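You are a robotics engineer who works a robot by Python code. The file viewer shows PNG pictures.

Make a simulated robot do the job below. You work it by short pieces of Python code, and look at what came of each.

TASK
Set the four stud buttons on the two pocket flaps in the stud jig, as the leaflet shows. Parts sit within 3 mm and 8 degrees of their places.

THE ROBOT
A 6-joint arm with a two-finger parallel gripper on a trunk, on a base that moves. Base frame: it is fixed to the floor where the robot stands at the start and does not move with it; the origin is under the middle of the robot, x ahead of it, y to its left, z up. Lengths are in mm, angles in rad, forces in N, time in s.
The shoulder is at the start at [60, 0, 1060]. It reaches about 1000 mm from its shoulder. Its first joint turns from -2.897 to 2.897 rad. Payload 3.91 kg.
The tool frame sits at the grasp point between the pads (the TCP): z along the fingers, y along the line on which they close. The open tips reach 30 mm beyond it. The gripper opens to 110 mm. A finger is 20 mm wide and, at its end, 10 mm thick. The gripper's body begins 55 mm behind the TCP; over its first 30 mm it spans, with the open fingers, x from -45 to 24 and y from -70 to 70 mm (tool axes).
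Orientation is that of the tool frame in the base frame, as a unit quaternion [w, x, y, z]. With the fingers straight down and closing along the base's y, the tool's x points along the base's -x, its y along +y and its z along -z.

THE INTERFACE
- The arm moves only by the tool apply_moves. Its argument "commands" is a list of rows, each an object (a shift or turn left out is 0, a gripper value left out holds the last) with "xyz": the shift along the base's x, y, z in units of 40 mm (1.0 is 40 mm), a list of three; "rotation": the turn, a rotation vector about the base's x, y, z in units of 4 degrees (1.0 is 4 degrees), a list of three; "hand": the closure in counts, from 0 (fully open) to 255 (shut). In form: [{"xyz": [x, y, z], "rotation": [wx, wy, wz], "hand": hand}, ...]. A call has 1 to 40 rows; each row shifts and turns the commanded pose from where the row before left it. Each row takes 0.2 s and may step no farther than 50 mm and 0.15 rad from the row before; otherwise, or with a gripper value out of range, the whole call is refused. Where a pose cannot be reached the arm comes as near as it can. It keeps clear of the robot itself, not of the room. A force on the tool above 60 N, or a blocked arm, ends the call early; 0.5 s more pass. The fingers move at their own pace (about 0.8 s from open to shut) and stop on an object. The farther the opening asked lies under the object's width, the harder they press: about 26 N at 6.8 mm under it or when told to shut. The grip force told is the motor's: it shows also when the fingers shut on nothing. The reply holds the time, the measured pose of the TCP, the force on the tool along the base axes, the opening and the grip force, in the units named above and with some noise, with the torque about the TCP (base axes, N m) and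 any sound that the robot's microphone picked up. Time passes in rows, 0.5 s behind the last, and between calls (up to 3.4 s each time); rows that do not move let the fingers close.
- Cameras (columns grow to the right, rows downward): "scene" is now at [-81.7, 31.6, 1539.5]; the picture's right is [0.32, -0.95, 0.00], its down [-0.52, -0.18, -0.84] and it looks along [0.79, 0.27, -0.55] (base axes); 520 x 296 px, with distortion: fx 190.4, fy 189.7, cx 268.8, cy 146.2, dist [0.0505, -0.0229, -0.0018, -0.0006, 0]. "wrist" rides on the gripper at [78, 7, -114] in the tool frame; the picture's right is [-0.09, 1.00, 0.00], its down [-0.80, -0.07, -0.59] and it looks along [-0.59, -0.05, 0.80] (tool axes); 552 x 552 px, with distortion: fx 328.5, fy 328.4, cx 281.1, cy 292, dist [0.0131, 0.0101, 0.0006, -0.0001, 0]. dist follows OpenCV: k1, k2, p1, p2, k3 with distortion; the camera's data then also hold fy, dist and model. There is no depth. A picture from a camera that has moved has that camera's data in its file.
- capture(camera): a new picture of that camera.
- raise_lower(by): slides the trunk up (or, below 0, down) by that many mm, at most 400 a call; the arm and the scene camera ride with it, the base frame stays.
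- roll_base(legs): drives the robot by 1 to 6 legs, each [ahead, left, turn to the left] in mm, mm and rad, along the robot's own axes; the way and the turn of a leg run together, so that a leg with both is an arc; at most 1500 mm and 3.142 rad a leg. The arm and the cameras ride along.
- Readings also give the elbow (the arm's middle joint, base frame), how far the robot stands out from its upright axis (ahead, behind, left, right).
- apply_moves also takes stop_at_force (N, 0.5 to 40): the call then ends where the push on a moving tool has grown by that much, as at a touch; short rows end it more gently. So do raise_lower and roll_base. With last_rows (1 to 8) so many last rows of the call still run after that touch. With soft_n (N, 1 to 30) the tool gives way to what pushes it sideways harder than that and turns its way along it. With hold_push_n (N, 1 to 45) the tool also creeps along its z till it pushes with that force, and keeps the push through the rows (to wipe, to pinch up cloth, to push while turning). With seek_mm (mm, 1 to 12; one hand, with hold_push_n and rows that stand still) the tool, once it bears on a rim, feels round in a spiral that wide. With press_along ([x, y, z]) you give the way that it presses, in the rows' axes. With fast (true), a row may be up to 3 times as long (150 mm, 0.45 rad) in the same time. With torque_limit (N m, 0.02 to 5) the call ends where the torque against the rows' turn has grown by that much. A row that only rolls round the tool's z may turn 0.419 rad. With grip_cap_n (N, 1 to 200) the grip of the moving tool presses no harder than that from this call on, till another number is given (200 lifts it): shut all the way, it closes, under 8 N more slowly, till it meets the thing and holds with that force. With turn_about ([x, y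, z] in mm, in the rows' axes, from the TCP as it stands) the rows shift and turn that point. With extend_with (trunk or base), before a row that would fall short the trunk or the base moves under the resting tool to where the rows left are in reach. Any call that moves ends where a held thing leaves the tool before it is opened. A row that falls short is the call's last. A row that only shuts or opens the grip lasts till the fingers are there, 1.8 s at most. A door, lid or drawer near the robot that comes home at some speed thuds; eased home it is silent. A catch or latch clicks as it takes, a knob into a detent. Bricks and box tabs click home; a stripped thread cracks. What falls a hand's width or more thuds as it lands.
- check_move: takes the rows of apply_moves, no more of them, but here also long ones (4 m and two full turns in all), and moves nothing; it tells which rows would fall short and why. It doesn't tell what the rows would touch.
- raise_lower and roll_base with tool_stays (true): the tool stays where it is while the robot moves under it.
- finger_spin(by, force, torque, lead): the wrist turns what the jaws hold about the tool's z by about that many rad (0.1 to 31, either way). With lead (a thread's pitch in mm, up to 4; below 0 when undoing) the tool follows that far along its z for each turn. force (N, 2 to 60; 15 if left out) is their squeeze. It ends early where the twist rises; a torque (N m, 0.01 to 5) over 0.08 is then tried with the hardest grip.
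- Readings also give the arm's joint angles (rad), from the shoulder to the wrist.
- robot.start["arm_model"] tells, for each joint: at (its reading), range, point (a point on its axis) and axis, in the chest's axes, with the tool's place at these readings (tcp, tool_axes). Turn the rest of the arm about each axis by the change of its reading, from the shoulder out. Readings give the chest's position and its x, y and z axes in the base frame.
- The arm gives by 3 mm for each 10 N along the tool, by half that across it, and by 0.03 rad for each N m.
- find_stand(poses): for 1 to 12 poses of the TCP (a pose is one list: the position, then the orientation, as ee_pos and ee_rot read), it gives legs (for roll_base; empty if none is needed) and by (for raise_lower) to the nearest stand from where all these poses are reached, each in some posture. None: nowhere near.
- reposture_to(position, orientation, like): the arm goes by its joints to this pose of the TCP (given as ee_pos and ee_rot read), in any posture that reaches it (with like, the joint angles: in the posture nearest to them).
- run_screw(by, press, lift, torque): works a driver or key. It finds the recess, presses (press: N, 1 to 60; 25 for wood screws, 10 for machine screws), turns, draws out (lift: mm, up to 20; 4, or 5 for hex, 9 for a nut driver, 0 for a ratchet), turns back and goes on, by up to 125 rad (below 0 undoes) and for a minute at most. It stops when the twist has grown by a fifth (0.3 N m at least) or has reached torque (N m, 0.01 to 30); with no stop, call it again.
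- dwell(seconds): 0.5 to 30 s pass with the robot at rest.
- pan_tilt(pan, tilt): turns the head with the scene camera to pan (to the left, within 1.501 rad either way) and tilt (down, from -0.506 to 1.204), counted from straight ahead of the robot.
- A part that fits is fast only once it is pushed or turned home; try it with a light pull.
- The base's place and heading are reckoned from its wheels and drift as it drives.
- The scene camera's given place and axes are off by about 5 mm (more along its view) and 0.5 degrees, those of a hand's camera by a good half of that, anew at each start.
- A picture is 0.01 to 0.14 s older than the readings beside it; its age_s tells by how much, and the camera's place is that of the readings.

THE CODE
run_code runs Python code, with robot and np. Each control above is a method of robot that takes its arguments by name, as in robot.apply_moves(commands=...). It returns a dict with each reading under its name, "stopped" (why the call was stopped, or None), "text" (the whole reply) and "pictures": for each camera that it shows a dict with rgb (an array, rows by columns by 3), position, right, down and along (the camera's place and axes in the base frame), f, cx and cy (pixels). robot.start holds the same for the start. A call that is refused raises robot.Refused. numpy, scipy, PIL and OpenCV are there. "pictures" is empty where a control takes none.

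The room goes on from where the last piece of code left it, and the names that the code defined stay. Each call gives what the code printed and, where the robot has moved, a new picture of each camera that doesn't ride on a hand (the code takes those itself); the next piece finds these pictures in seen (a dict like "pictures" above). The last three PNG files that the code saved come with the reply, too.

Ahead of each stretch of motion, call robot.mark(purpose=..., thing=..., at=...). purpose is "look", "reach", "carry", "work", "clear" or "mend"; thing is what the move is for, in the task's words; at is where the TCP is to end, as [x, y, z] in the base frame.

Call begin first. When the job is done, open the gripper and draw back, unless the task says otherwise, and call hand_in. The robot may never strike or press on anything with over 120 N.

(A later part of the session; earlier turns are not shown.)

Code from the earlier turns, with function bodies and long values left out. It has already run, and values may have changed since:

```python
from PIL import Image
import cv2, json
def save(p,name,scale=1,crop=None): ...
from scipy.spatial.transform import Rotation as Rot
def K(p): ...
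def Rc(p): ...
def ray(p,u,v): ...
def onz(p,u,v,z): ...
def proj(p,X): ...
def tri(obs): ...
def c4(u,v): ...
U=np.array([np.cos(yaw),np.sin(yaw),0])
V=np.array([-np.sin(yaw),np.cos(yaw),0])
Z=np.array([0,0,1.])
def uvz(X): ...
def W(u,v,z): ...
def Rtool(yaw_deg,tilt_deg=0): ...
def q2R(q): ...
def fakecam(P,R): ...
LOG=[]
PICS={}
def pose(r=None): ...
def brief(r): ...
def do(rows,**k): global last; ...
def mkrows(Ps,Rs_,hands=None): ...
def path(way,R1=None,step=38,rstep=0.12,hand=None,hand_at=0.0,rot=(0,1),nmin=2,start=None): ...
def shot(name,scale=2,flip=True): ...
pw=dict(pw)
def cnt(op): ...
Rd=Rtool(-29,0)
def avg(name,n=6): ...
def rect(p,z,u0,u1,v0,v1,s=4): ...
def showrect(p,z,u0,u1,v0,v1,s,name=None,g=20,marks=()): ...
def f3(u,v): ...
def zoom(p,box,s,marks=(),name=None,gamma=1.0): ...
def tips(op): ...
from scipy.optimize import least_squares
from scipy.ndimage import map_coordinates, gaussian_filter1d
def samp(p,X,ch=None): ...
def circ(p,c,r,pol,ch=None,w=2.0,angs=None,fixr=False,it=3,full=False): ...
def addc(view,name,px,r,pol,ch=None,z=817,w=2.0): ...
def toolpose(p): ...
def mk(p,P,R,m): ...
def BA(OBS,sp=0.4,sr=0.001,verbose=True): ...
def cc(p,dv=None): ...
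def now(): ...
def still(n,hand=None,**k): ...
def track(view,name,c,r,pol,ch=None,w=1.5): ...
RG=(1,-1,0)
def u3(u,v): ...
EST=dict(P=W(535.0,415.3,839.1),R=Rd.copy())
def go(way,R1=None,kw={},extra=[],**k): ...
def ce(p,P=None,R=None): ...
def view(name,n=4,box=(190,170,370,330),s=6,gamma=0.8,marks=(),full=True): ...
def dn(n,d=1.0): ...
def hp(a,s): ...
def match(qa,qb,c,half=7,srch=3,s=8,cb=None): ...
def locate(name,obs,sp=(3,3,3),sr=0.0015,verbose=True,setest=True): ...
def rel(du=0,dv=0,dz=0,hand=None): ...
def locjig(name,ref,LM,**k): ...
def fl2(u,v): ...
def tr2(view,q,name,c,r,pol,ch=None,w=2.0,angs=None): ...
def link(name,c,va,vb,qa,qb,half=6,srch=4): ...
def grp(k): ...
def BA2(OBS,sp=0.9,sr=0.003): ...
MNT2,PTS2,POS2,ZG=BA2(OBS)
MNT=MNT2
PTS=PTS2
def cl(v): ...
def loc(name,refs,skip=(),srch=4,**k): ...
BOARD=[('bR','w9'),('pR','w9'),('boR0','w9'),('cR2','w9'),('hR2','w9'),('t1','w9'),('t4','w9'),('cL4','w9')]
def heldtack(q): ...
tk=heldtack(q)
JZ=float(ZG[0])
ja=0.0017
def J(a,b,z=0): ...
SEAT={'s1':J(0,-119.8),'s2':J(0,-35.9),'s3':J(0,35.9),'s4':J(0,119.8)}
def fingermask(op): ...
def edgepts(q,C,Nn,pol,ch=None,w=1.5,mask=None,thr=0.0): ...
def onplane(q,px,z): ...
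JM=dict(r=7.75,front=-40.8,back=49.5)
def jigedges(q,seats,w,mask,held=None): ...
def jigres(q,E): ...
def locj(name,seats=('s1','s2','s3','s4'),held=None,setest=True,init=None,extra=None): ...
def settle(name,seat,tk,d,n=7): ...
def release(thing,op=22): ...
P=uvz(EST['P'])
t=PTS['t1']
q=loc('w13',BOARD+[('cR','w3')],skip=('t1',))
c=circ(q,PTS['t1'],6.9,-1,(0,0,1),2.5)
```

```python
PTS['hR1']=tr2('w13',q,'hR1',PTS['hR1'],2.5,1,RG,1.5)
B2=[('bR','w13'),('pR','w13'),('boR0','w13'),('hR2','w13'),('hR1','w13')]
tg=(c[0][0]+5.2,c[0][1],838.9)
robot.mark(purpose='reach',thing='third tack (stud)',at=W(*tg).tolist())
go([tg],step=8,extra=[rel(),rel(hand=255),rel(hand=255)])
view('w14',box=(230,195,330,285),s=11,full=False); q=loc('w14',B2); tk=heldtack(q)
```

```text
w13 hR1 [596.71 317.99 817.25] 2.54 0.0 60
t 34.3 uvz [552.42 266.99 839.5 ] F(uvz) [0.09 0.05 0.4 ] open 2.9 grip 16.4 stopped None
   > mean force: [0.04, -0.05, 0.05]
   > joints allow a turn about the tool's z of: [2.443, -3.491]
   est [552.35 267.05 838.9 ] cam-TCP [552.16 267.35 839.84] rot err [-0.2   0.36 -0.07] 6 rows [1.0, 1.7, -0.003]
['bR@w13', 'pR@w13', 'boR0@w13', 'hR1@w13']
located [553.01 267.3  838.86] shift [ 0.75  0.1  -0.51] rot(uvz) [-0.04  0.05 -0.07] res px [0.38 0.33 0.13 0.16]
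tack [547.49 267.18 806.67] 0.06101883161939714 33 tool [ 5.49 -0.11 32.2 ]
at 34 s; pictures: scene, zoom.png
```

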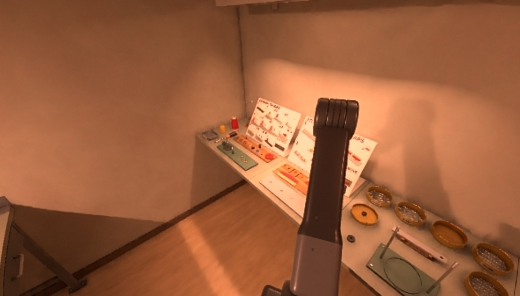

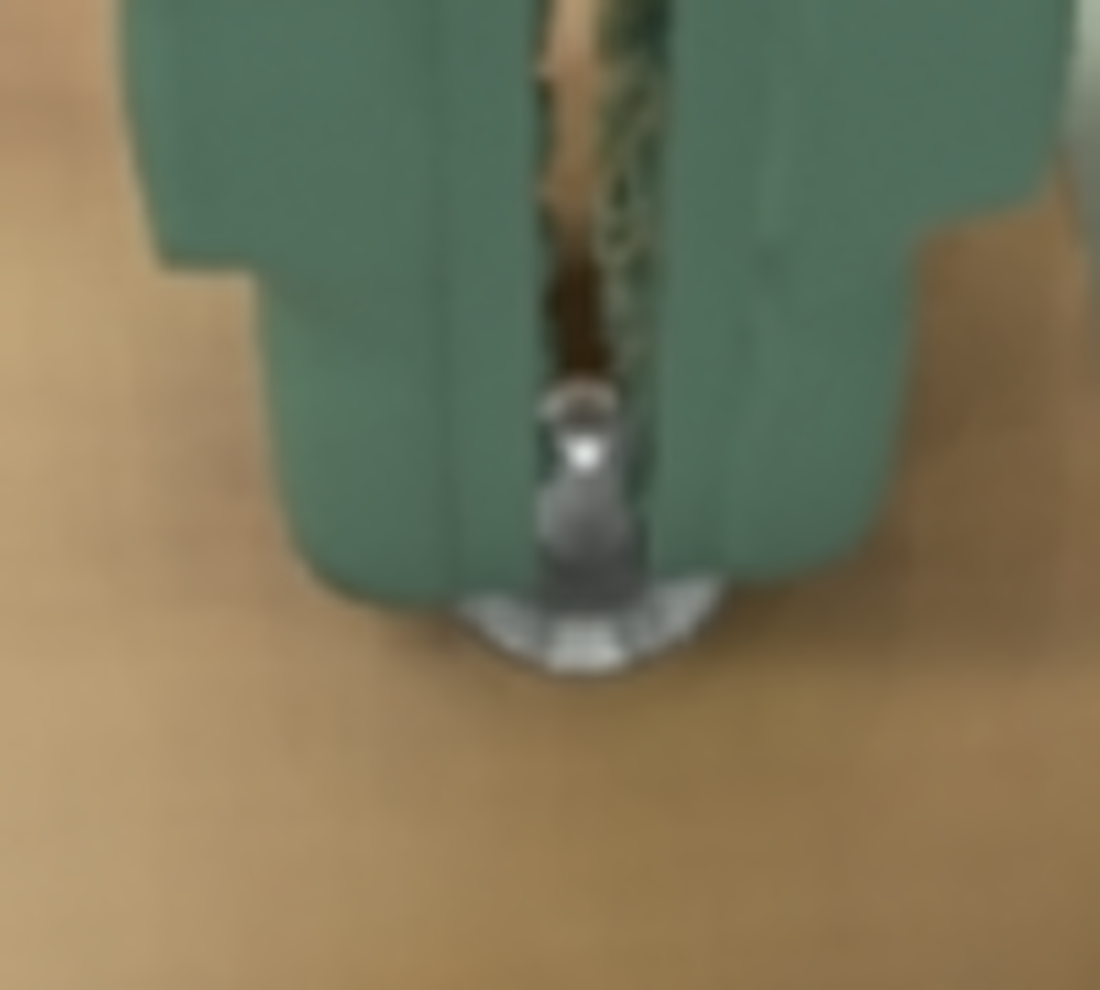

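```python
def carrytack(name,seat,tk,thing,bias=(0,0)):
    s=SEAT[seat]; tg=(s[0]+tk[0]+bias[0],s[1]+bias[1],JZ+tk[2]+4.5)
    robot.mark(purpose='carry',thing=thing,at=W(s[0]+tk[0],s[1],tg[2]-4.5).tolist())
    P=uvz(EST['P'])
    go([(P[0],P[1],885),(tg[0],tg[1],890),(tg[0],tg[1],875),tg],step=32)
    view(name,box=(230,195,330,285),s=11); q=locj(name,held=seat); d=SEAT[seat]-uvz(q['P']+q['R']@tk); print('seat - tack',d); return q,d
q,d=carrytack('w15','s2',tk,'third tack (stud)',(-1.0,0.7))
print(circ(q,SEAT['s3'],6.9,-1,None,0.7)[0]-SEAT['s3'])
```

```text
t 37.1 uvz [435.82 395.25 847.7 ] F(uvz) [-0.64  0.33  0.6 ] open 2.9 grip 16.1 stopped None
   > joints allow a turn about the tool's z of: [2.094, -3.84]
   est [436.33 396.8  847.67] cam-TCP [436.21 396.86 847.93] rot err [-0.15  0.17 -0.1 ] 9 rows [1.0, 1.7, -0.003]
w15 located [436.84 396.26 847.89] rot vs est [-0.45 -0.22 -0.18] [('s1', 72, -0.0, 0.16), ('s2', 25, -0.1, 0.15), ('s3', 72, 0.07, 0.18), ('front', 76, -0.05, 0.17), ('back', 49, -0.0, 0.15)]
seat - tack [ 0.37  0.18 -4.7 ]
[0.07 0.06 0.  ]
at 37 s; pictures: scene, full.png, zoom.png
```

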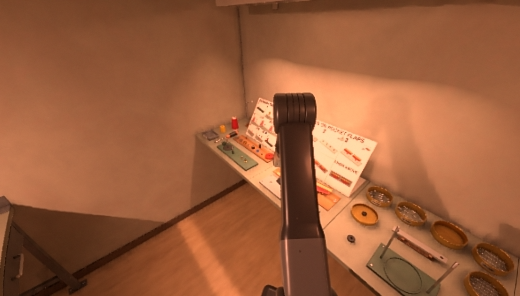

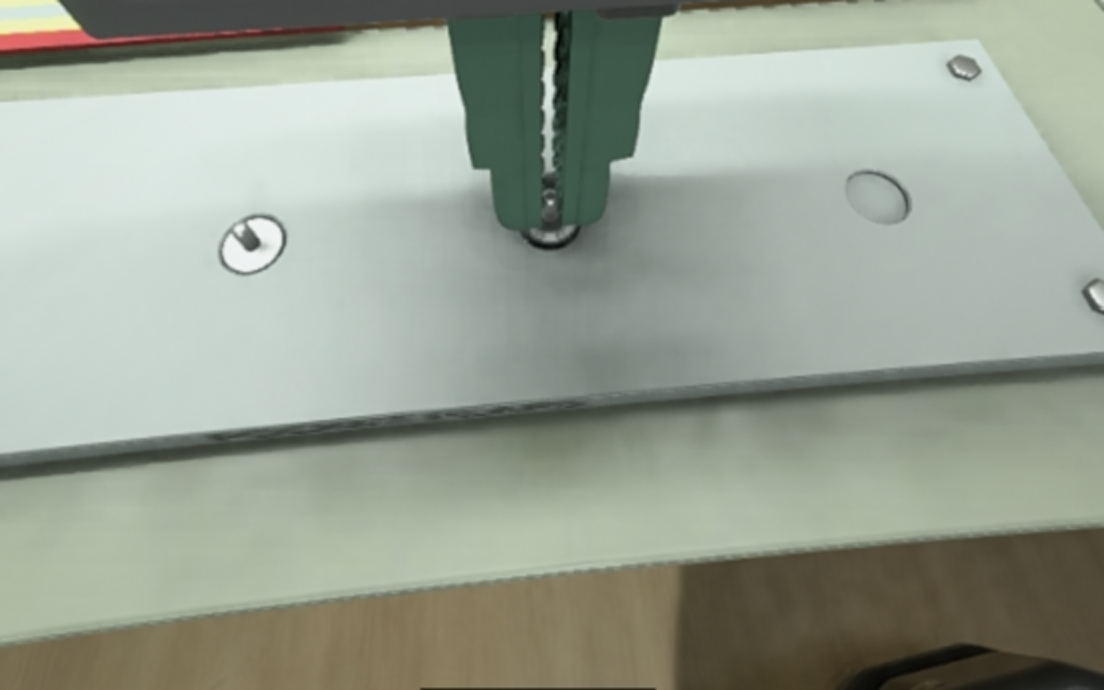

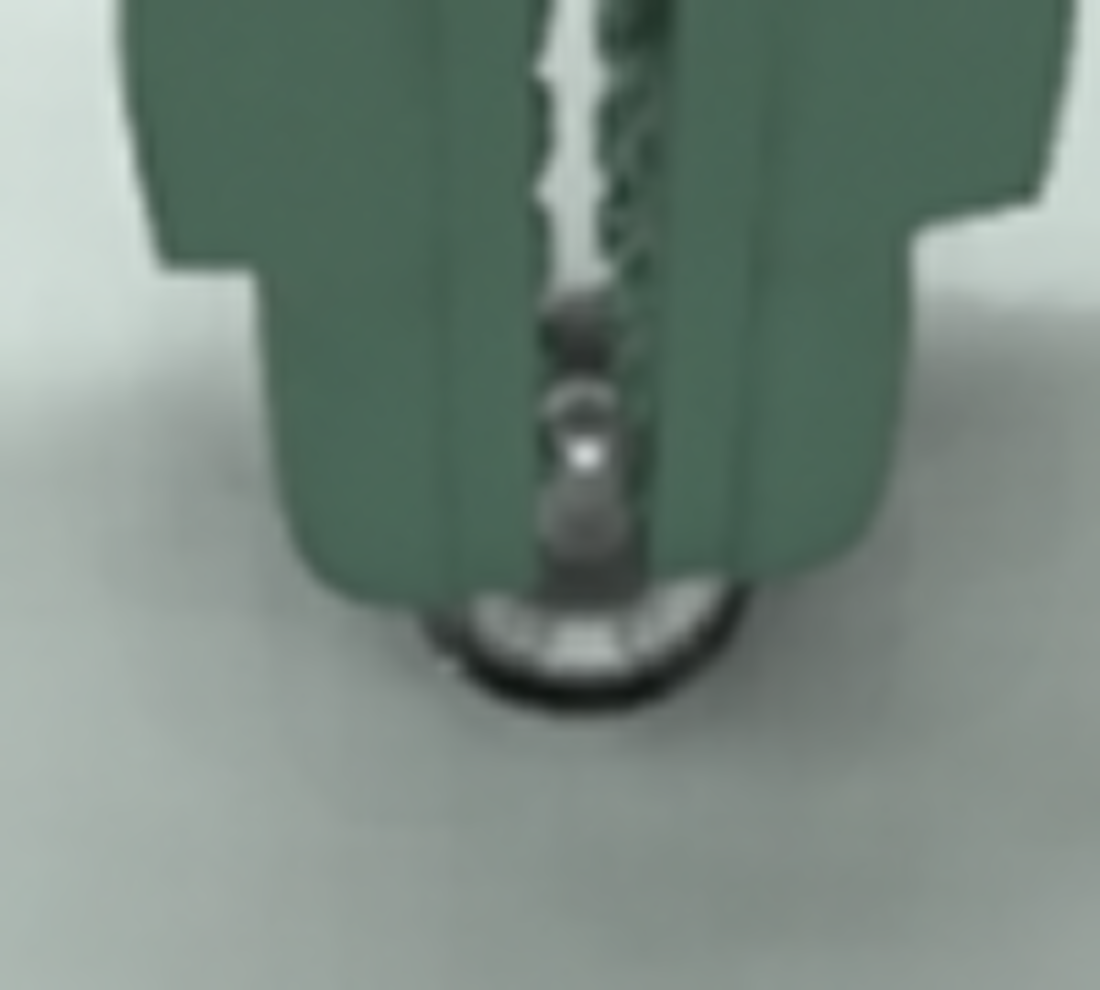

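```python
q=settle('w16','s2',tk,(0.2,0.1),n=8)
```

```text
t 39.3 uvz [434.4  395.14 844.9 ] F(uvz) [-0.21 -0.23  0.9 ] open 2.9 grip 16.2 stopped stopped in row 9: the force on the tool changed by as much as was asked; the commanded pose now lies on the row's line, as far along as the tool got
   > joints allow a turn about the tool's z of: [2.094, -3.84]
   > stopped in row 9: the force on the tool changed by as much as was asked; the commanded pose now lies on the row's line, as far along as the tool got
w16 located [435.59 396.59 844.62] rot vs est [-0.51 -0.35 -0.18] [('s1', 72, 0.0, 0.14), ('s3', 72, 0.1, 0.17), ('front', 75, -0.01, 0.18), ('back', 34, -0.02, 0.12)]
seat - tack [ 1.54 -0.11 -1.42]
at 39 s; pictures: scene, zoom.png
```

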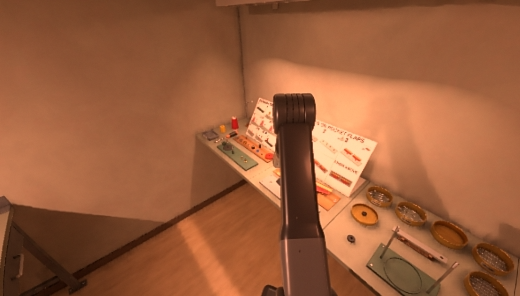

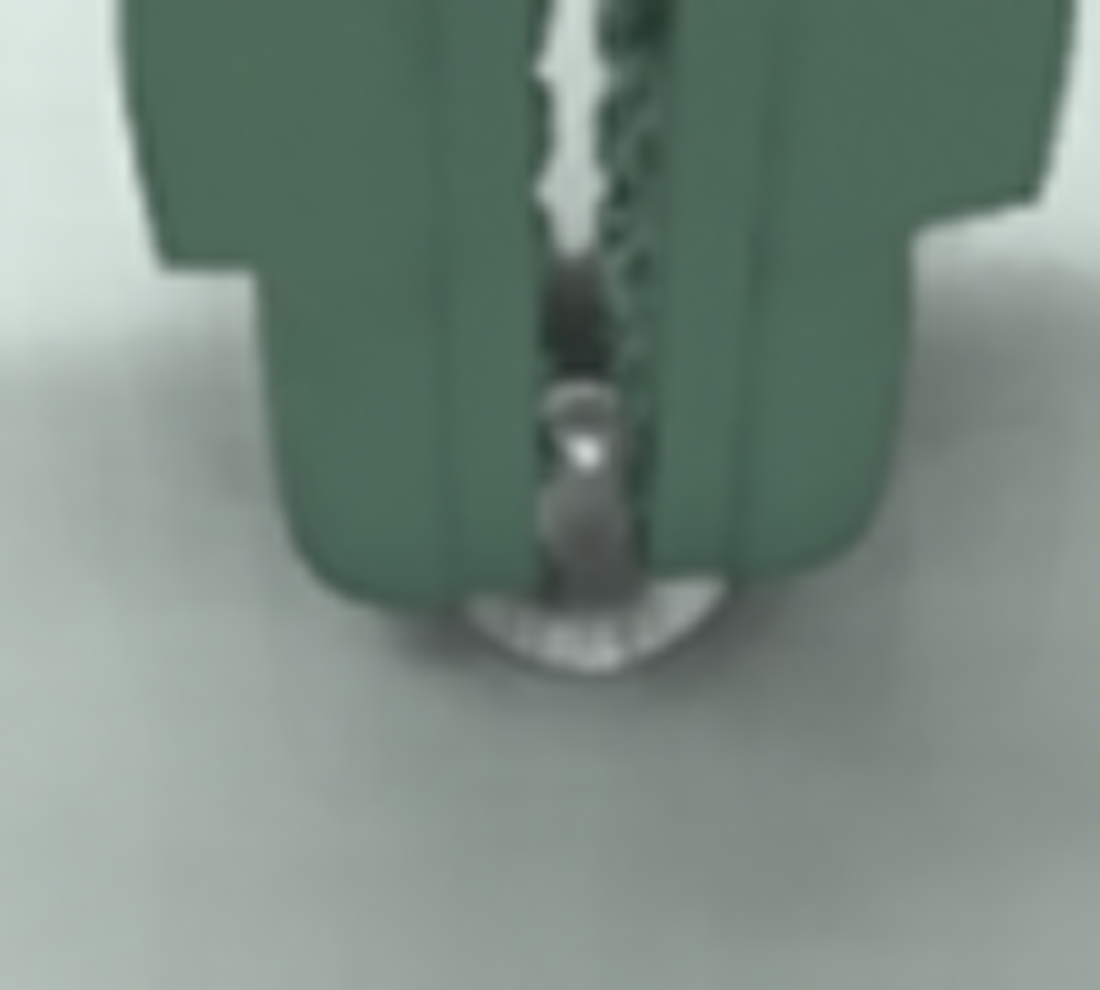

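```python
for L in LOG[3:]: print(L['t'],uvz(L['ee_pos']),L['joint angles'],L['chest position'],np.array(L['chest axes'][2][:2])*1000,L['trunk travel left (down, up)'], 'rot',np.degrees(uvz(Rot.from_matrix(q2R(L['ee_rot'])@Rd.T).as_rotvec())))
```

```text
8.5 [534.74 412.35 839.4 ] [-0.271, 1.086, 0.0, 1.141, 0.003, 0.918, 0.778] [3.5, 0.2, 1059.9] [1.9 0.6] [-475.0, 65.0] rot [-0.03  0.11 -0.07]
10.5 [535.01 413.3  839.4 ] [-0.274, 1.087, 0.0, 1.134, 0.0, 0.927, 0.782] [3.3, 0.2, 1059.9] [1.7 0.5] [-475.0, 65.0] rot [-0.23  0.41 -0.18]
12.7 [443.37 552.41 855.  ] [-0.522, 1.124, 0.0, 0.993, 0.0, 1.026, 1.03] [1.6, 1.7, 1060.5] [1.7 1.2] [-475.0, 65.0] rot [-0.25  0.05 -0.07]
15.2 [437.5 552.7 845. ] [-0.529, 1.134, 0.0, 1.005, 0.002, 1.004, 1.037] [1.4, 1.8, 1060.5] [1.6 1.2] [-475.0, 65.0] rot [-0.14  0.08 -0.07]
17.4 [436.03 552.46 843.8 ] [-0.531, 1.134, 0.0, 1.009, 0.0, 1.0, 1.04] [1.6, 1.7, 1060.4] [1.7 1.2] [-475.0, 65.0] rot [-0.11 -0.03 -0.07]
18.2 [436.4  552.21 843.7 ] [-0.531, 1.136, 0.0, 1.007, -0.002, 1.002, 1.04] [1.6, 1.8, 1060.5] [1.7 1.2] [-475.0, 65.0] rot [-0.25  0.05 -0.07]
20.5 [533.01 325.52 854.1 ] [-0.164, 0.979, 0.0, 1.337, -0.002, 0.827, 0.674] [1.7, -0.3, 1059.5] [1.7 0.3] [-475.0, 65.0] rot [-0.25  0.05 -0.07]
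22.9 [535.98 325.11 840.2 ] [-0.161, 1.009, 0.0, 1.326, -0.003, 0.812, 0.67] [1.7, -0.3, 1059.5] [1.7 0.3] [-475.0, 65.0] rot [-0.42  0.25 -0.07]
25.1 [438.91 465.79 847.5 ] [-0.454, 1.019, 0.0, 1.264, 0.0, 0.866, 0.962] [2.0, 0.3, 1059.8] [1.6 0.9] [-475.0, 65.0] rot [-0.42  0.25 -0.07]
27.8 [437.1  467.41 844.5 ] [-0.457, 1.026, 0.0, 1.264, -0.002, 0.859, 0.967] [2.0, 0.2, 1059.8] [1.6 0.9] [-475.0, 65.0] rot [-0.5   0.11 -0.07]
28.9 [436.87 467.4  844.7 ] [-0.459, 1.025, 0.0, 1.271, -0.003, 0.846, 0.969] [2.0, 0.3, 1059.8] [1.6 0.9] [-475.0, 65.0] rot [-0.22 -0.06 -0.18]
31.6 [551.22 265.87 856.5 ] [-0.056, 0.958, 0.0, 1.379, -0.003, 0.803, 0.567] [1.8, 0.7, 1060.9] [1.6 0.1] [-475.0, 65.0] rot [-0.08 -0.14 -0.18]
34.3 [552.42 266.99 839.5 ] [-0.056, 0.991, 0.0, 1.374, -0.003, 0.78, 0.567] [1.9, 0.6, 1060.9] [1.7 0. ] [-475.0, 65.0] rot [-0.28  0.16 -0.18]
37.1 [435.82 395.25 847.7 ] [-0.379, 0.944, 0.0, 1.452, -0.002, 0.749, 0.888] [1.2, 0.8, 1059.7] [1.5 0.7] [-475.0, 65.0] rot [-0.28  0.16 -0.18]
39.3 [434.4  395.14 844.9 ] [-0.382, 0.949, 0.0, 1.454, -0.002, 0.742, 0.89] [1.2, 0.9, 1059.6] [1.5 0.7] [-475.0, 65.0] rot [-0.28  0.16 -0.18]
at 39 s; pictures: none, as the robot has not moved
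```

```python
def slide(name,seat,tk,d):
    P=uvz(EST['P'])
    r=do([rel(d[0]*0.5,d[1]*0.5,-0.2),rel(d[0]*0.5,d[1]*0.5,-0.3),rel(0,0,-0.4)]+dn(6,0.6),stop_at_force=4)
    EST['P']=W(P[0]+d[0],P[1]+d[1],JZ+tk[2])
    view(name,box=(230,195,330,285),s=11,full=False); q=locj(name,[k for k in SEAT if k!=seat]); print('seat - tack', SEAT[seat]-uvz(q['P']+q['R']@tk)); return q
q=slide('w17','s2',tk,(1.5,-0.1))
```

```text
t 41.5 uvz [438.04 395.79 842.4 ] F(uvz) [ 0.08  0.27 -0.5 ] open 2.9 grip 16.1 stopped stopped in row 9: the force on the tool changed by as much as was asked; the commanded pose now lies on the row's line, as far along as the tool got
   > joints allow a turn about the tool's z of: [2.094, -3.84]
   > stopped in row 9: the force on the tool changed by as much as was asked; the commanded pose now lies on the row's line, as far along as the tool got
w17 located [437.81 396.85 842.89] rot vs est [-0.6  -0.41 -0.2 ] [('s1', 72, -0.03, 0.14), ('s3', 72, 0.14, 0.16), ('front', 73, -0.0, 0.16), ('back', 36, -0.02, 0.15)]
seat - tack [-0.71 -0.33  0.32]
at 42 s; pictures: scene, zoom.png
```

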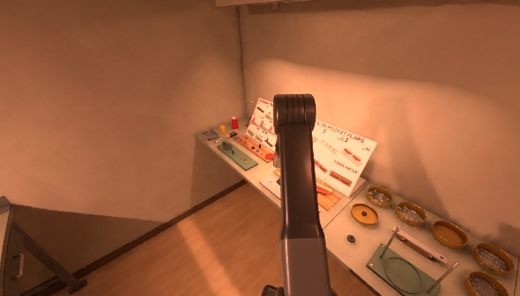

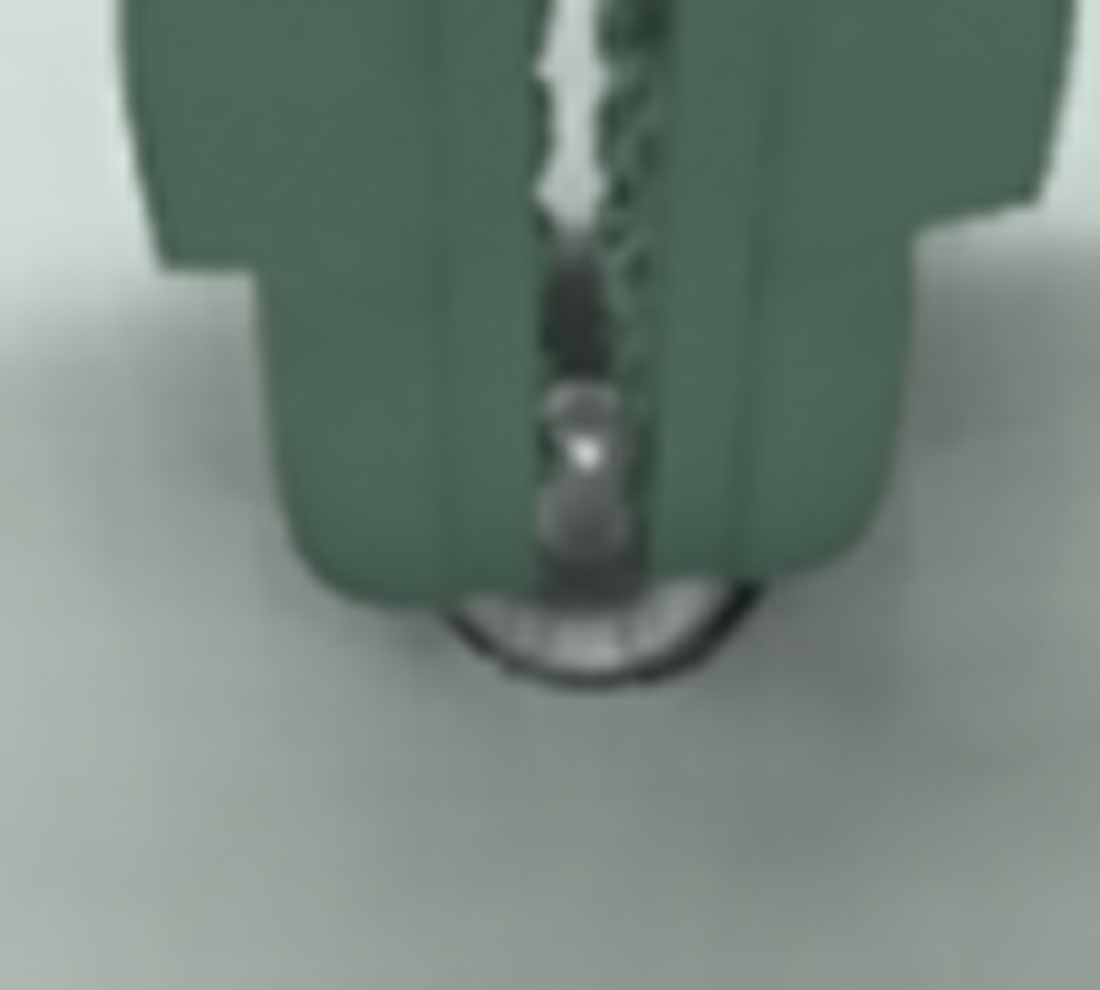

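```python
release('third tack (stud)')
P=uvz(EST['P']); t=PTS['t4']
robot.mark(purpose='reach',thing='fourth tack (stud)',at=W(t[0]+5,t[1],839).tolist())
go([(P[0],P[1],900),(t[0]+5,t[1],905),(t[0]+5,t[1],857)],step=42)
view('w18'); q=loc('w18',B2)
c=circ(q,PTS['t4'],6.9,-1,(0,0,1),2.5); print(c, 'in tool',q['R'].T@(W(*c[0])-q['P']))
```

```text
t 42.1 uvz [439.72 396.26 843.6 ] F(uvz) [ 0.54 -0.16  0.  ] open 21.7 grip 0.1 stopped None
   > mean force: [-0.01, -0.13, -0.07]
   > joints allow a turn about the tool's z of: [2.094, -3.84]
t 44.6 uvz [590.31 249.58 857.  ] F(uvz) [-0.66 -0.25  0.1 ] open 21.7 grip 0.2 stopped None
   > joints allow a turn about the tool's z of: [2.443, -3.491]
   est [590.99 252.42 857.  ] cam-TCP [590.52 251.42 858.14] rot err [-0.19  0.28 -0.12] 8 rows [1.0, 1.7, -0.003]
['boR0@w13', 'hR1@w13']
located [589.44 250.63 856.84] shift [-1.31 -1.29 -0.73] rot(uvz) [ 0.01  0.   -0.14] res px [0.09 0.11]
(array([585.59, 252.31, 806.67]), np.float64(6.946213665334119), np.float64(0.026325222951809835), np.int64(60)) in tool [ 3.85  1.66 50.17]
at 45 s; pictures: scene, full.png, zoom.png
```

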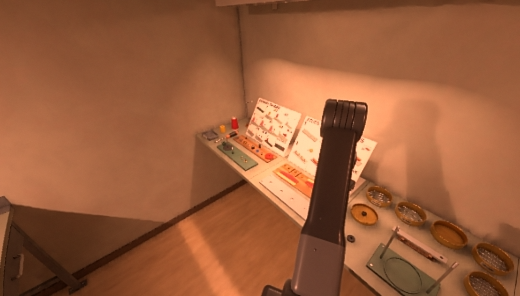

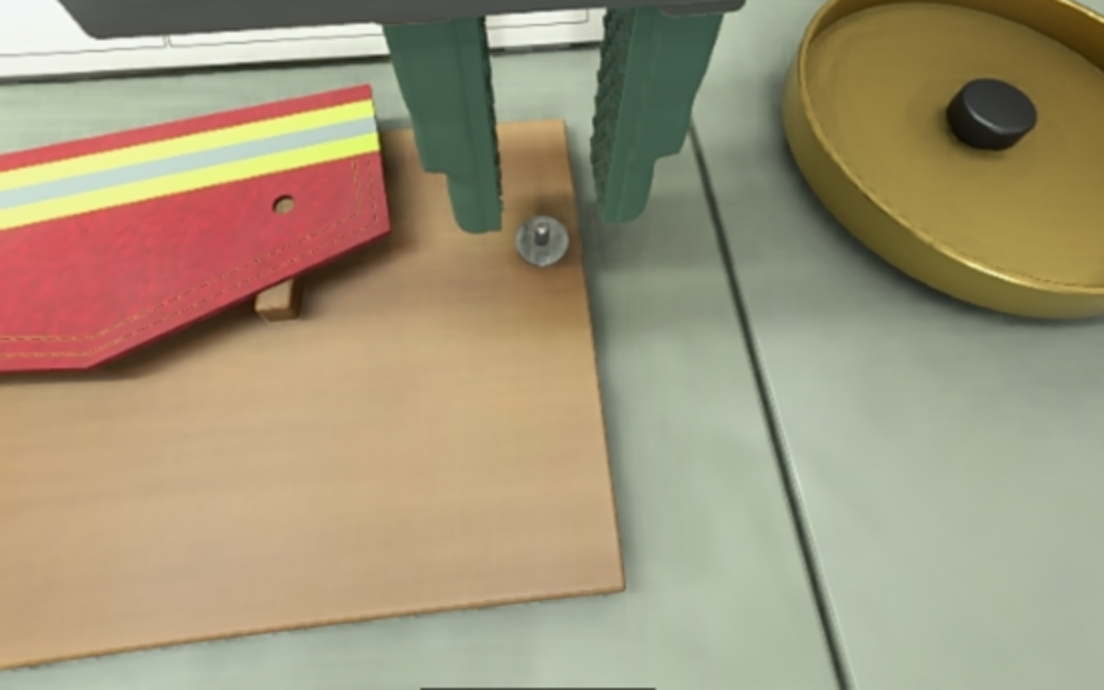

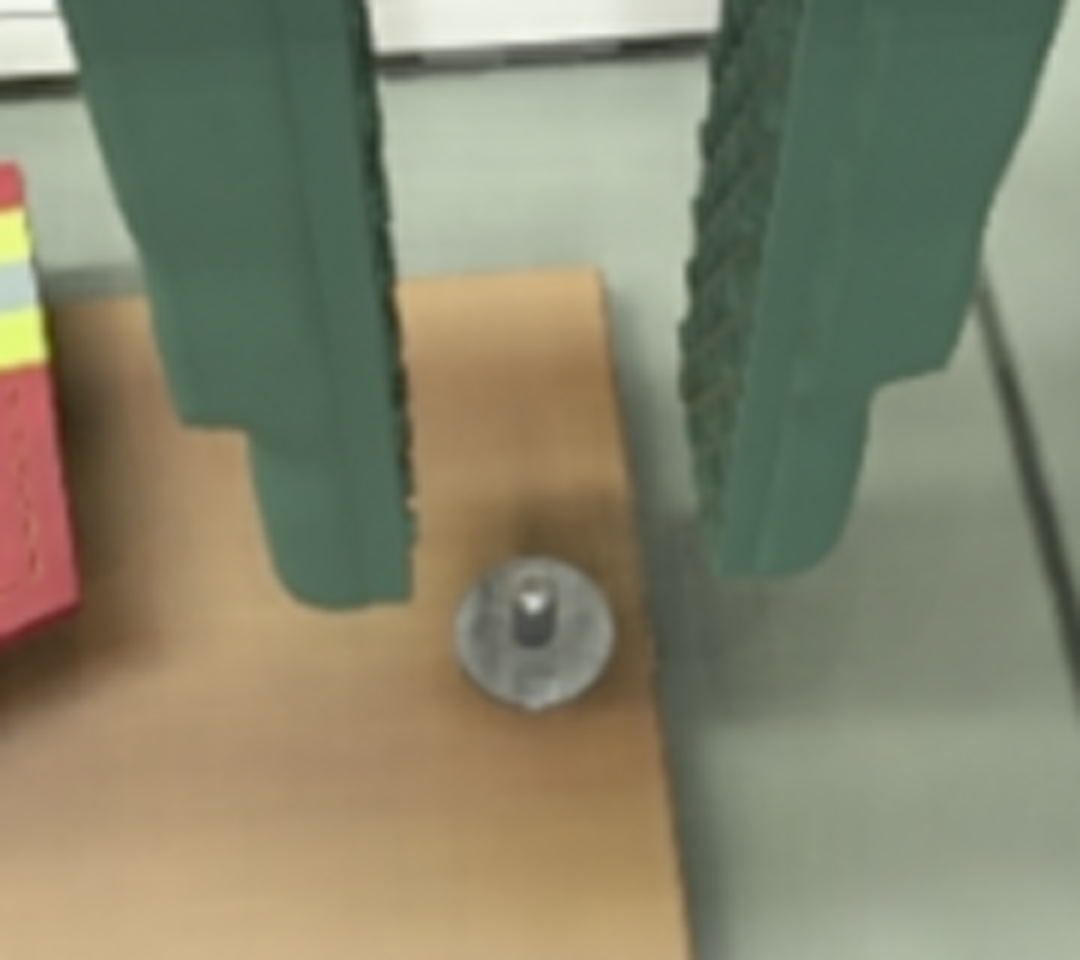

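```python
B3=[('boR0','w18'),('hR1','w18'),('cR','w18'),('boR','w18')]
tg=(c[0][0]+5.2,c[0][1],838.9)
robot.mark(purpose='reach',thing='fourth tack (stud)',at=W(*tg).tolist())
go([(tg[0],tg[1],848),tg],step=8,extra=[rel(),rel(hand=255),rel(hand=255)])
view('w19',box=(230,195,330,285),s=11,full=False); q=loc('w19',B3); tk=heldtack(q)
```

```text
t 47.8 uvz [591.2  253.96 839.1 ] F(uvz) [-1.17  0.04  0.3 ] open 2.9 grip 14.0 stopped None
   > mean force: [0.05, -0.17, 0.04]
   > joints allow a turn about the tool's z of: [2.443, -3.491]
   est [590.79 252.31 838.9 ] cam-TCP [592.1  254.15 838.79] rot err [-0.06  0.31 -0.16] 6 rows [1.0, 1.7, -0.003]
['boR0@w18', 'hR1@w18', 'cR@w18']
located [591.25 253.83 838.52] shift [-0.19  0.59 -0.32] rot(uvz) [ 0.03 -0.01 -0.15] res px [0.09 0.16 0.08]
tack [585.99 253.73 806.67] 0.05515048611291995 33 tool [ 5.26 -0.13 31.86]
at 48 s; pictures: scene, zoom.png
```

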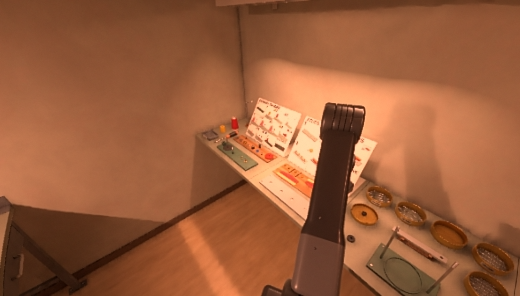

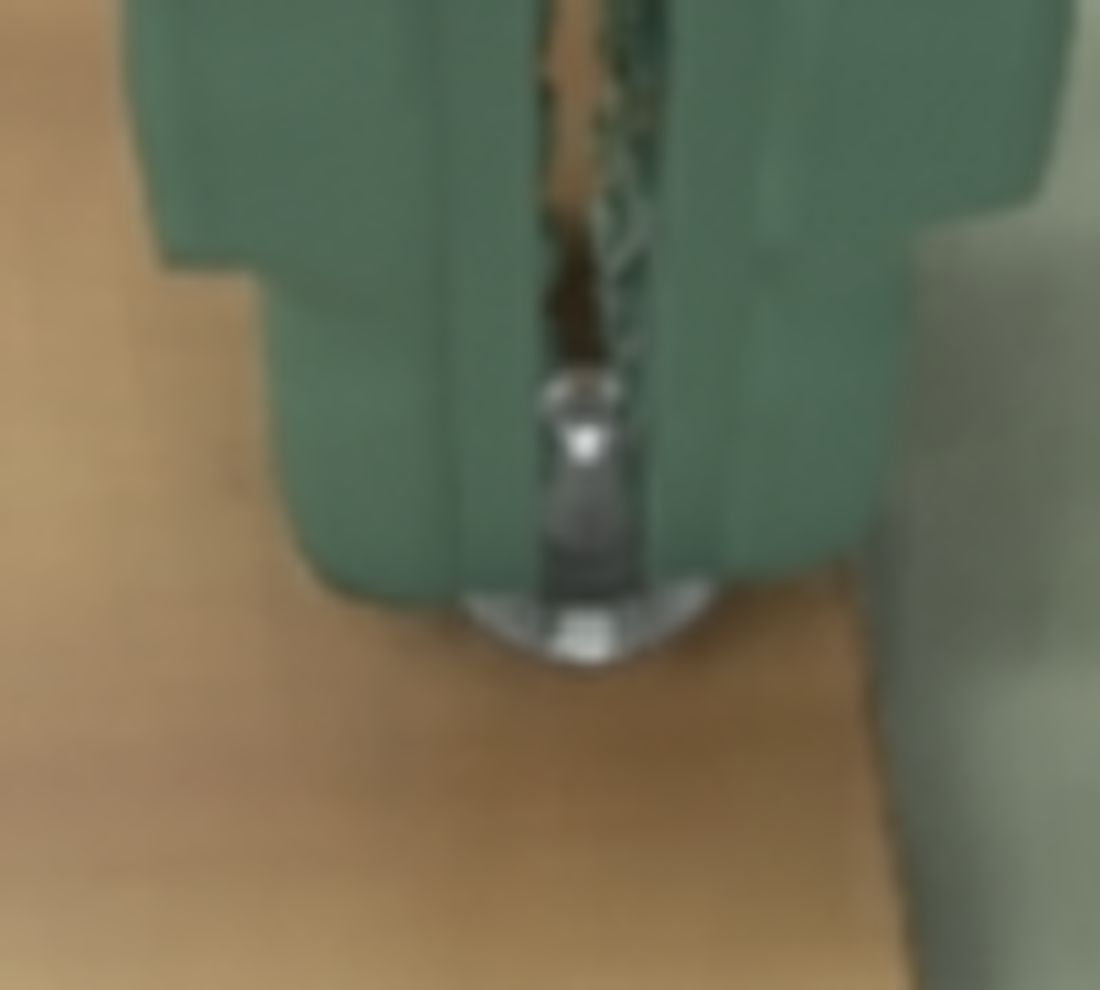

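```python
q,d=carrytack('w20','s1',tk,'fourth tack (stud)',(0,0.5))
print(circ(q,SEAT['s2'],6.9,-1,None,0.9)[0]-SEAT['s2'])
```

```text
t 50.1 uvz [434.44 312.96 847.4 ] F(uvz) [0.75 0.3  0.4 ] open 2.9 grip 14.1 stopped None
   > joints allow a turn about the tool's z of: [2.094, -3.665]
   est [436.96 312.7  847.33] cam-TCP [435.91 313.45 848.92] rot err [-0.09  0.31 -0.11] 9 rows [1.0, 1.7, -0.003]
w20 located [436.67 314.27 847.57] rot vs est [-0.33 -0.41 -0.16] [('s1', 24, 0.01, 0.09), ('s2', 70, 0.1, 0.23), ('front', 52, -0.03, 0.1), ('back', 35, -0.05, 0.1)]
seat - tack [ 0.06 -1.77 -4.7 ]
[ 0.48 -0.03  0.  ]
at 50 s; pictures: scene, full.png, zoom.png
```

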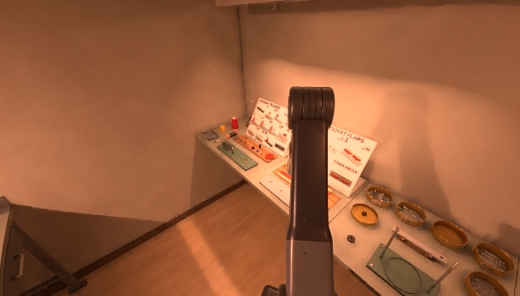

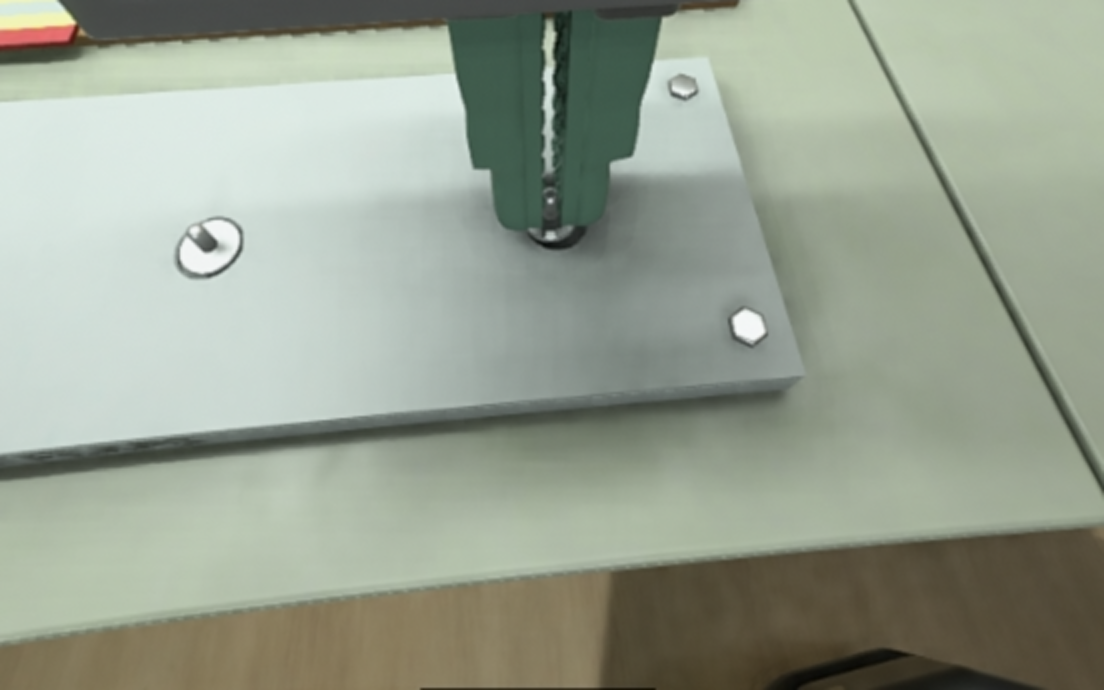

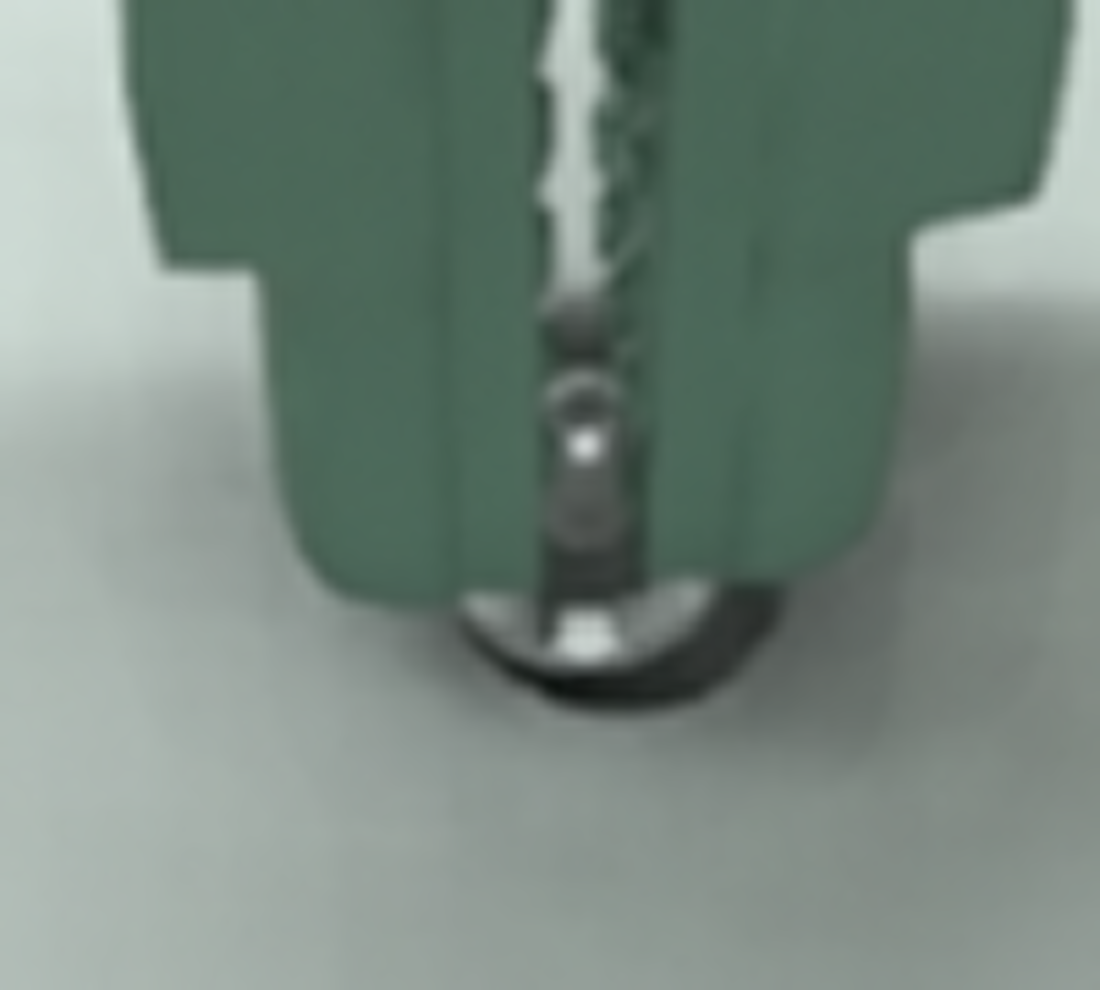

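```python
PTS['bR0']=np.array([402.2,272.1,ZG[2]])
P=uvz(EST['P']); dd=(0.1,-1.5)
r=do([rel(dd[0]*0.6,dd[1]*0.6,-0.4),rel(dd[0]*0.4,dd[1]*0.4,-0.6),rel(0,0,-0.8)]+dn(8,0.8),stop_at_force=3)
EST['P']=W(P[0]+dd[0],P[1]+dd[1],JZ+tk[2])
view('w21',box=(230,195,330,285),s=11,full=False); q=loc('w21',[('bR','w20'),('bR0','w20'),('s2','w20'),('pR','w20')]); print('seat - tack', SEAT['s1']-uvz(q['P']+q['R']@tk))
```

```text
t 52.8 uvz [437.02 312.44 841.7 ] F(uvz) [-1.    0.36  0.5 ] open 2.9 grip 14.7 stopped stopped in row 11: the force on the tool changed by as much as was asked; the commanded pose now lies on the row's line, as far along as the tool got
   > joints allow a turn about the tool's z of: [2.094, -3.665]
   > stopped in row 11: the force on the tool changed by as much as was asked; the commanded pose now lies on the row's line, as far along as the tool got
['bR@w20', 'bR0@w20', 's2@w20', 'pR@w20']
located [437.62 312.36 841.68] shift [ 0.43 -0.54 -1.23] rot(uvz) [-0.12 -0.13 -0.07] res px [0.17 0.35 0.16 0.3 ]
seat - tack [-0.73  0.03  1.15]
at 53 s; pictures: scene, zoom.png
```

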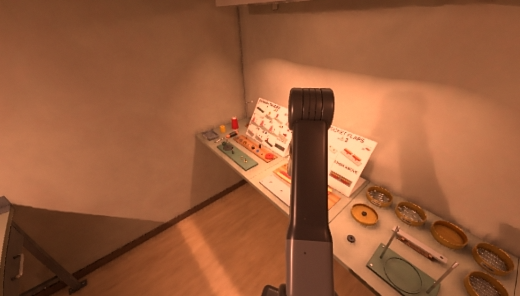

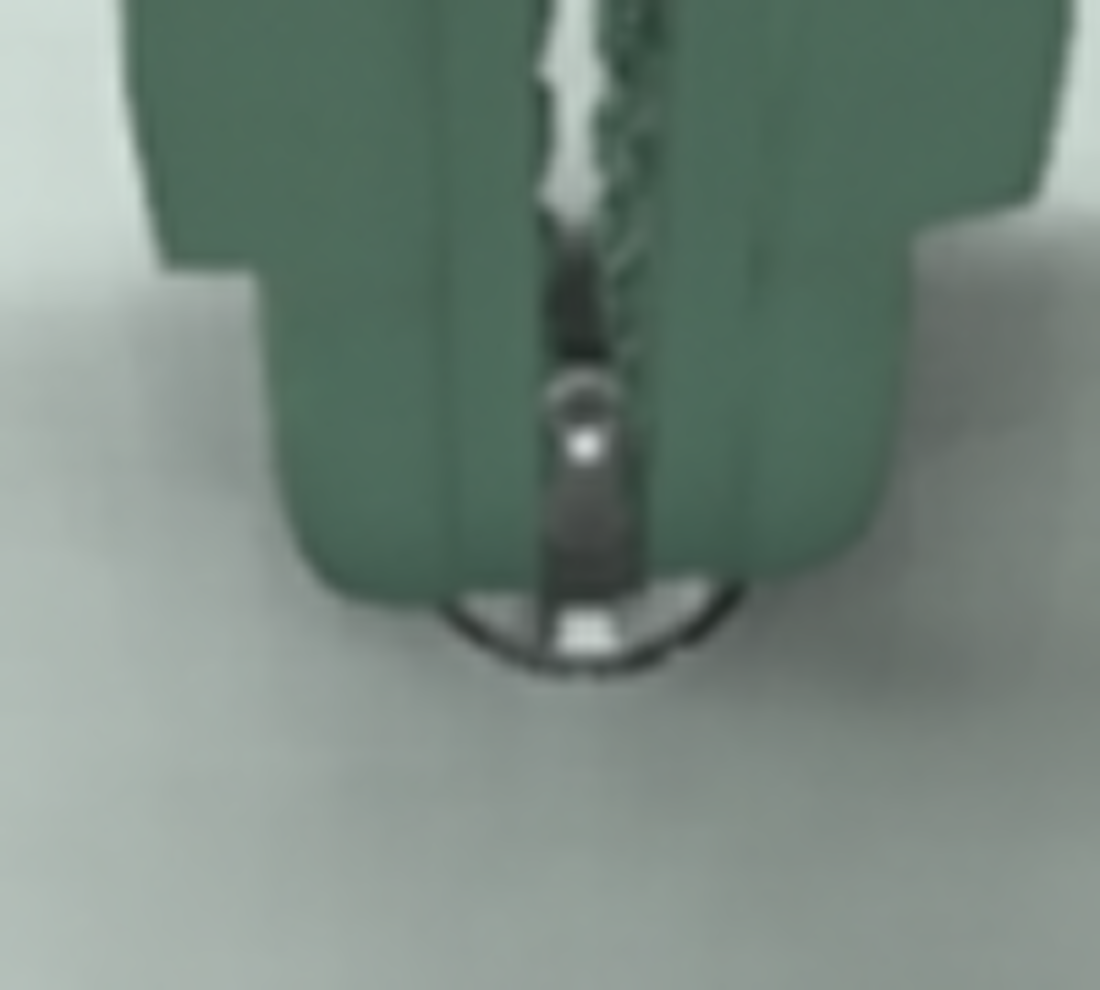

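```python
q18=cl('w18')
print('leaflet foot',[uvz(onz(q18,*fl2(*px),802)) for px in((20,82),(350,62),(560,48))])
print('flapR',[uvz(onz(q18,*fl2(*px),ZG[5])) for px in((371,86),(390,231),(92,366),(0,156))])
a=showrect(cl('w2'),815,560,640,440,630,7,g=10); b=showrect(cl('w3'),815,560,640,440,630,7,g=10)
Image.fromarray(np.vstack([a,b])).save('a.png')
Rf=Rtool(-119+9.3)
rows=path([W(437.6,312.4,900),W(592,360,910),W(592,360,862)],Rf,start=(EST['P'],EST['R']),step=40,rstep=0.145,rot=(0.05,0.95)); print(len(rows),robot.check_move(commands=rows)['text'])
```

```text
leaflet foot [array([657.05, 413.42, 802.  ]), array([656.28, 309.54, 802.  ]), array([656.14, 239.83, 802.  ])]
flapR [array([633.32, 298.05, 817.25]), array([586.47, 290.37, 817.25]), array([560.02, 353.89, 817.25]), array([618.11, 395.06, 817.25])]
15 every row is in reach
at 53 s; pictures: scene, a.png
```

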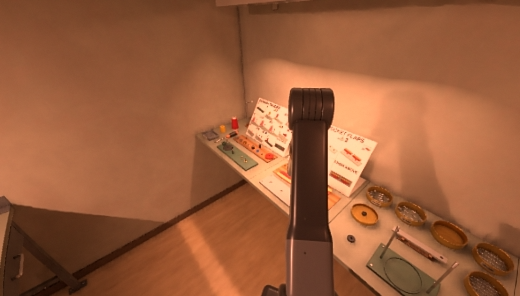

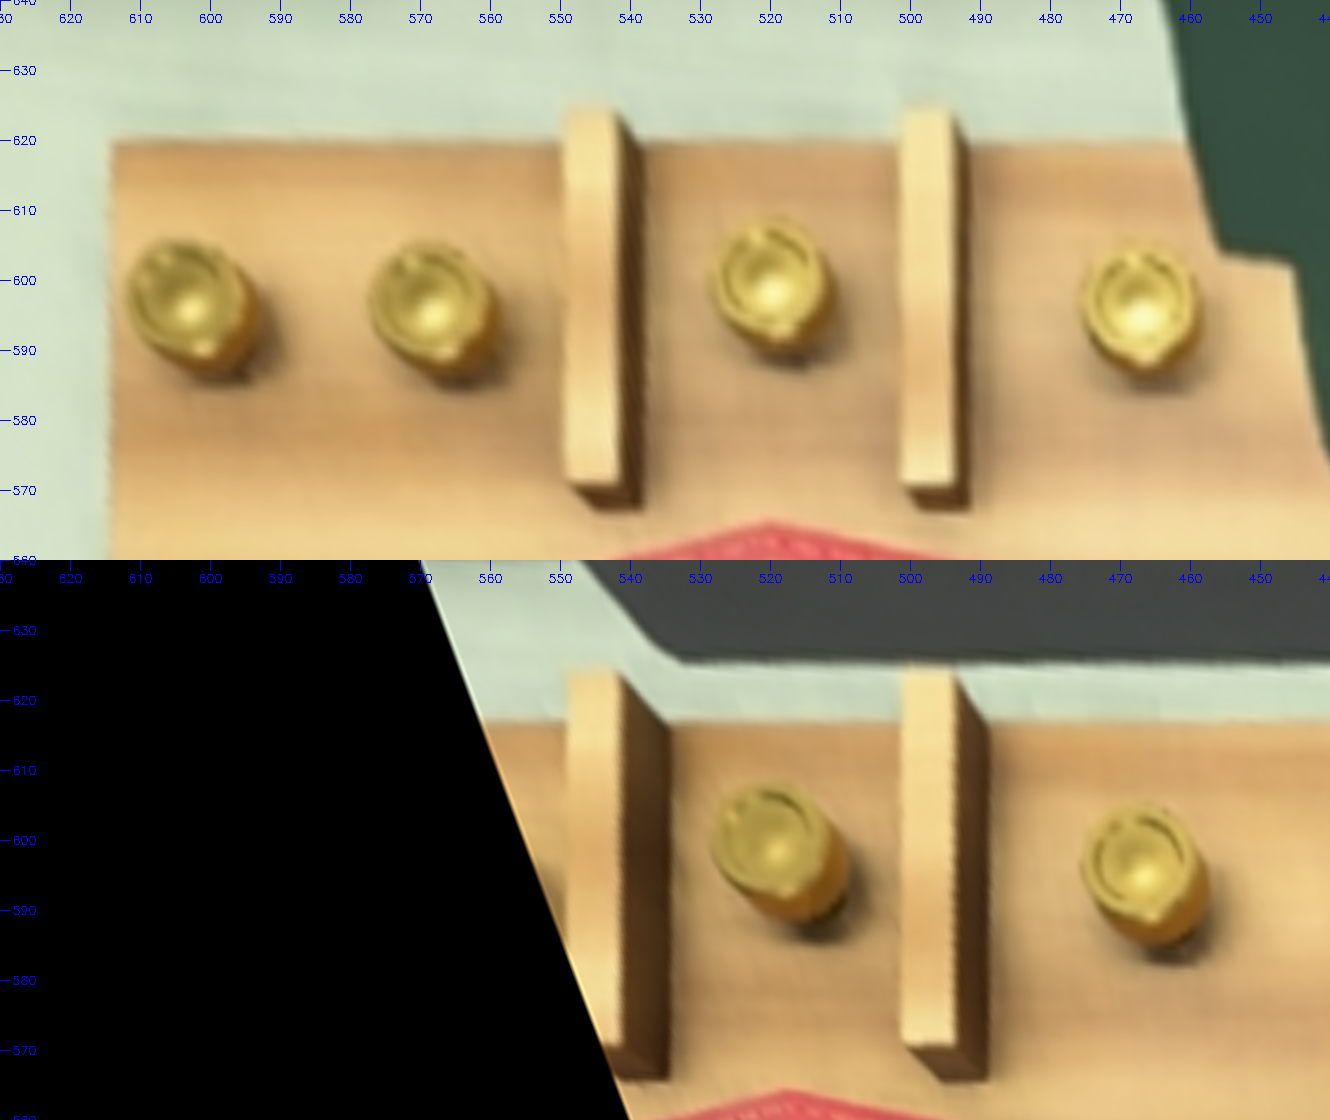

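```python
release('fourth tack (stud)')
P=uvz(EST['P'])
robot.mark(purpose='reach',thing='first pocket flap',at=W(591.8,359.6,844.5).tolist())
go([(P[0],P[1],905),(591.8,359.6,915),(591.8,359.6,862)],Rf,step=40,rstep=0.145,rot=(0.05,0.95),hand=cnt(76),hand_at=0.3)
q=view('w22')
```

```text
t 53.5 uvz [437.   311.86 841.5 ] F(uvz) [-0.26 -1.18  1.2 ] open 21.6 grip 0.1 stopped None
   > mean force: [-0.41, -0.63, 1.24]
   > joints allow a turn about the tool's z of: [2.094, -3.665]
t 57.1 uvz [591.27 357.59 862.  ] F(uvz) [-0.31 -0.06 -0.8 ] open 76.0 grip 0.0 stopped None
   > joints allow a turn about the tool's z of: [0.873, -5.061]
   est [591.8 359.6 862. ] cam-TCP [592.16 358.33 862.31] rot err [ 0.23  0.17 -0.12] 15 rows [1.0, 1.7, -0.003]
at 57 s; pictures: scene, full.png, zoom.png
```

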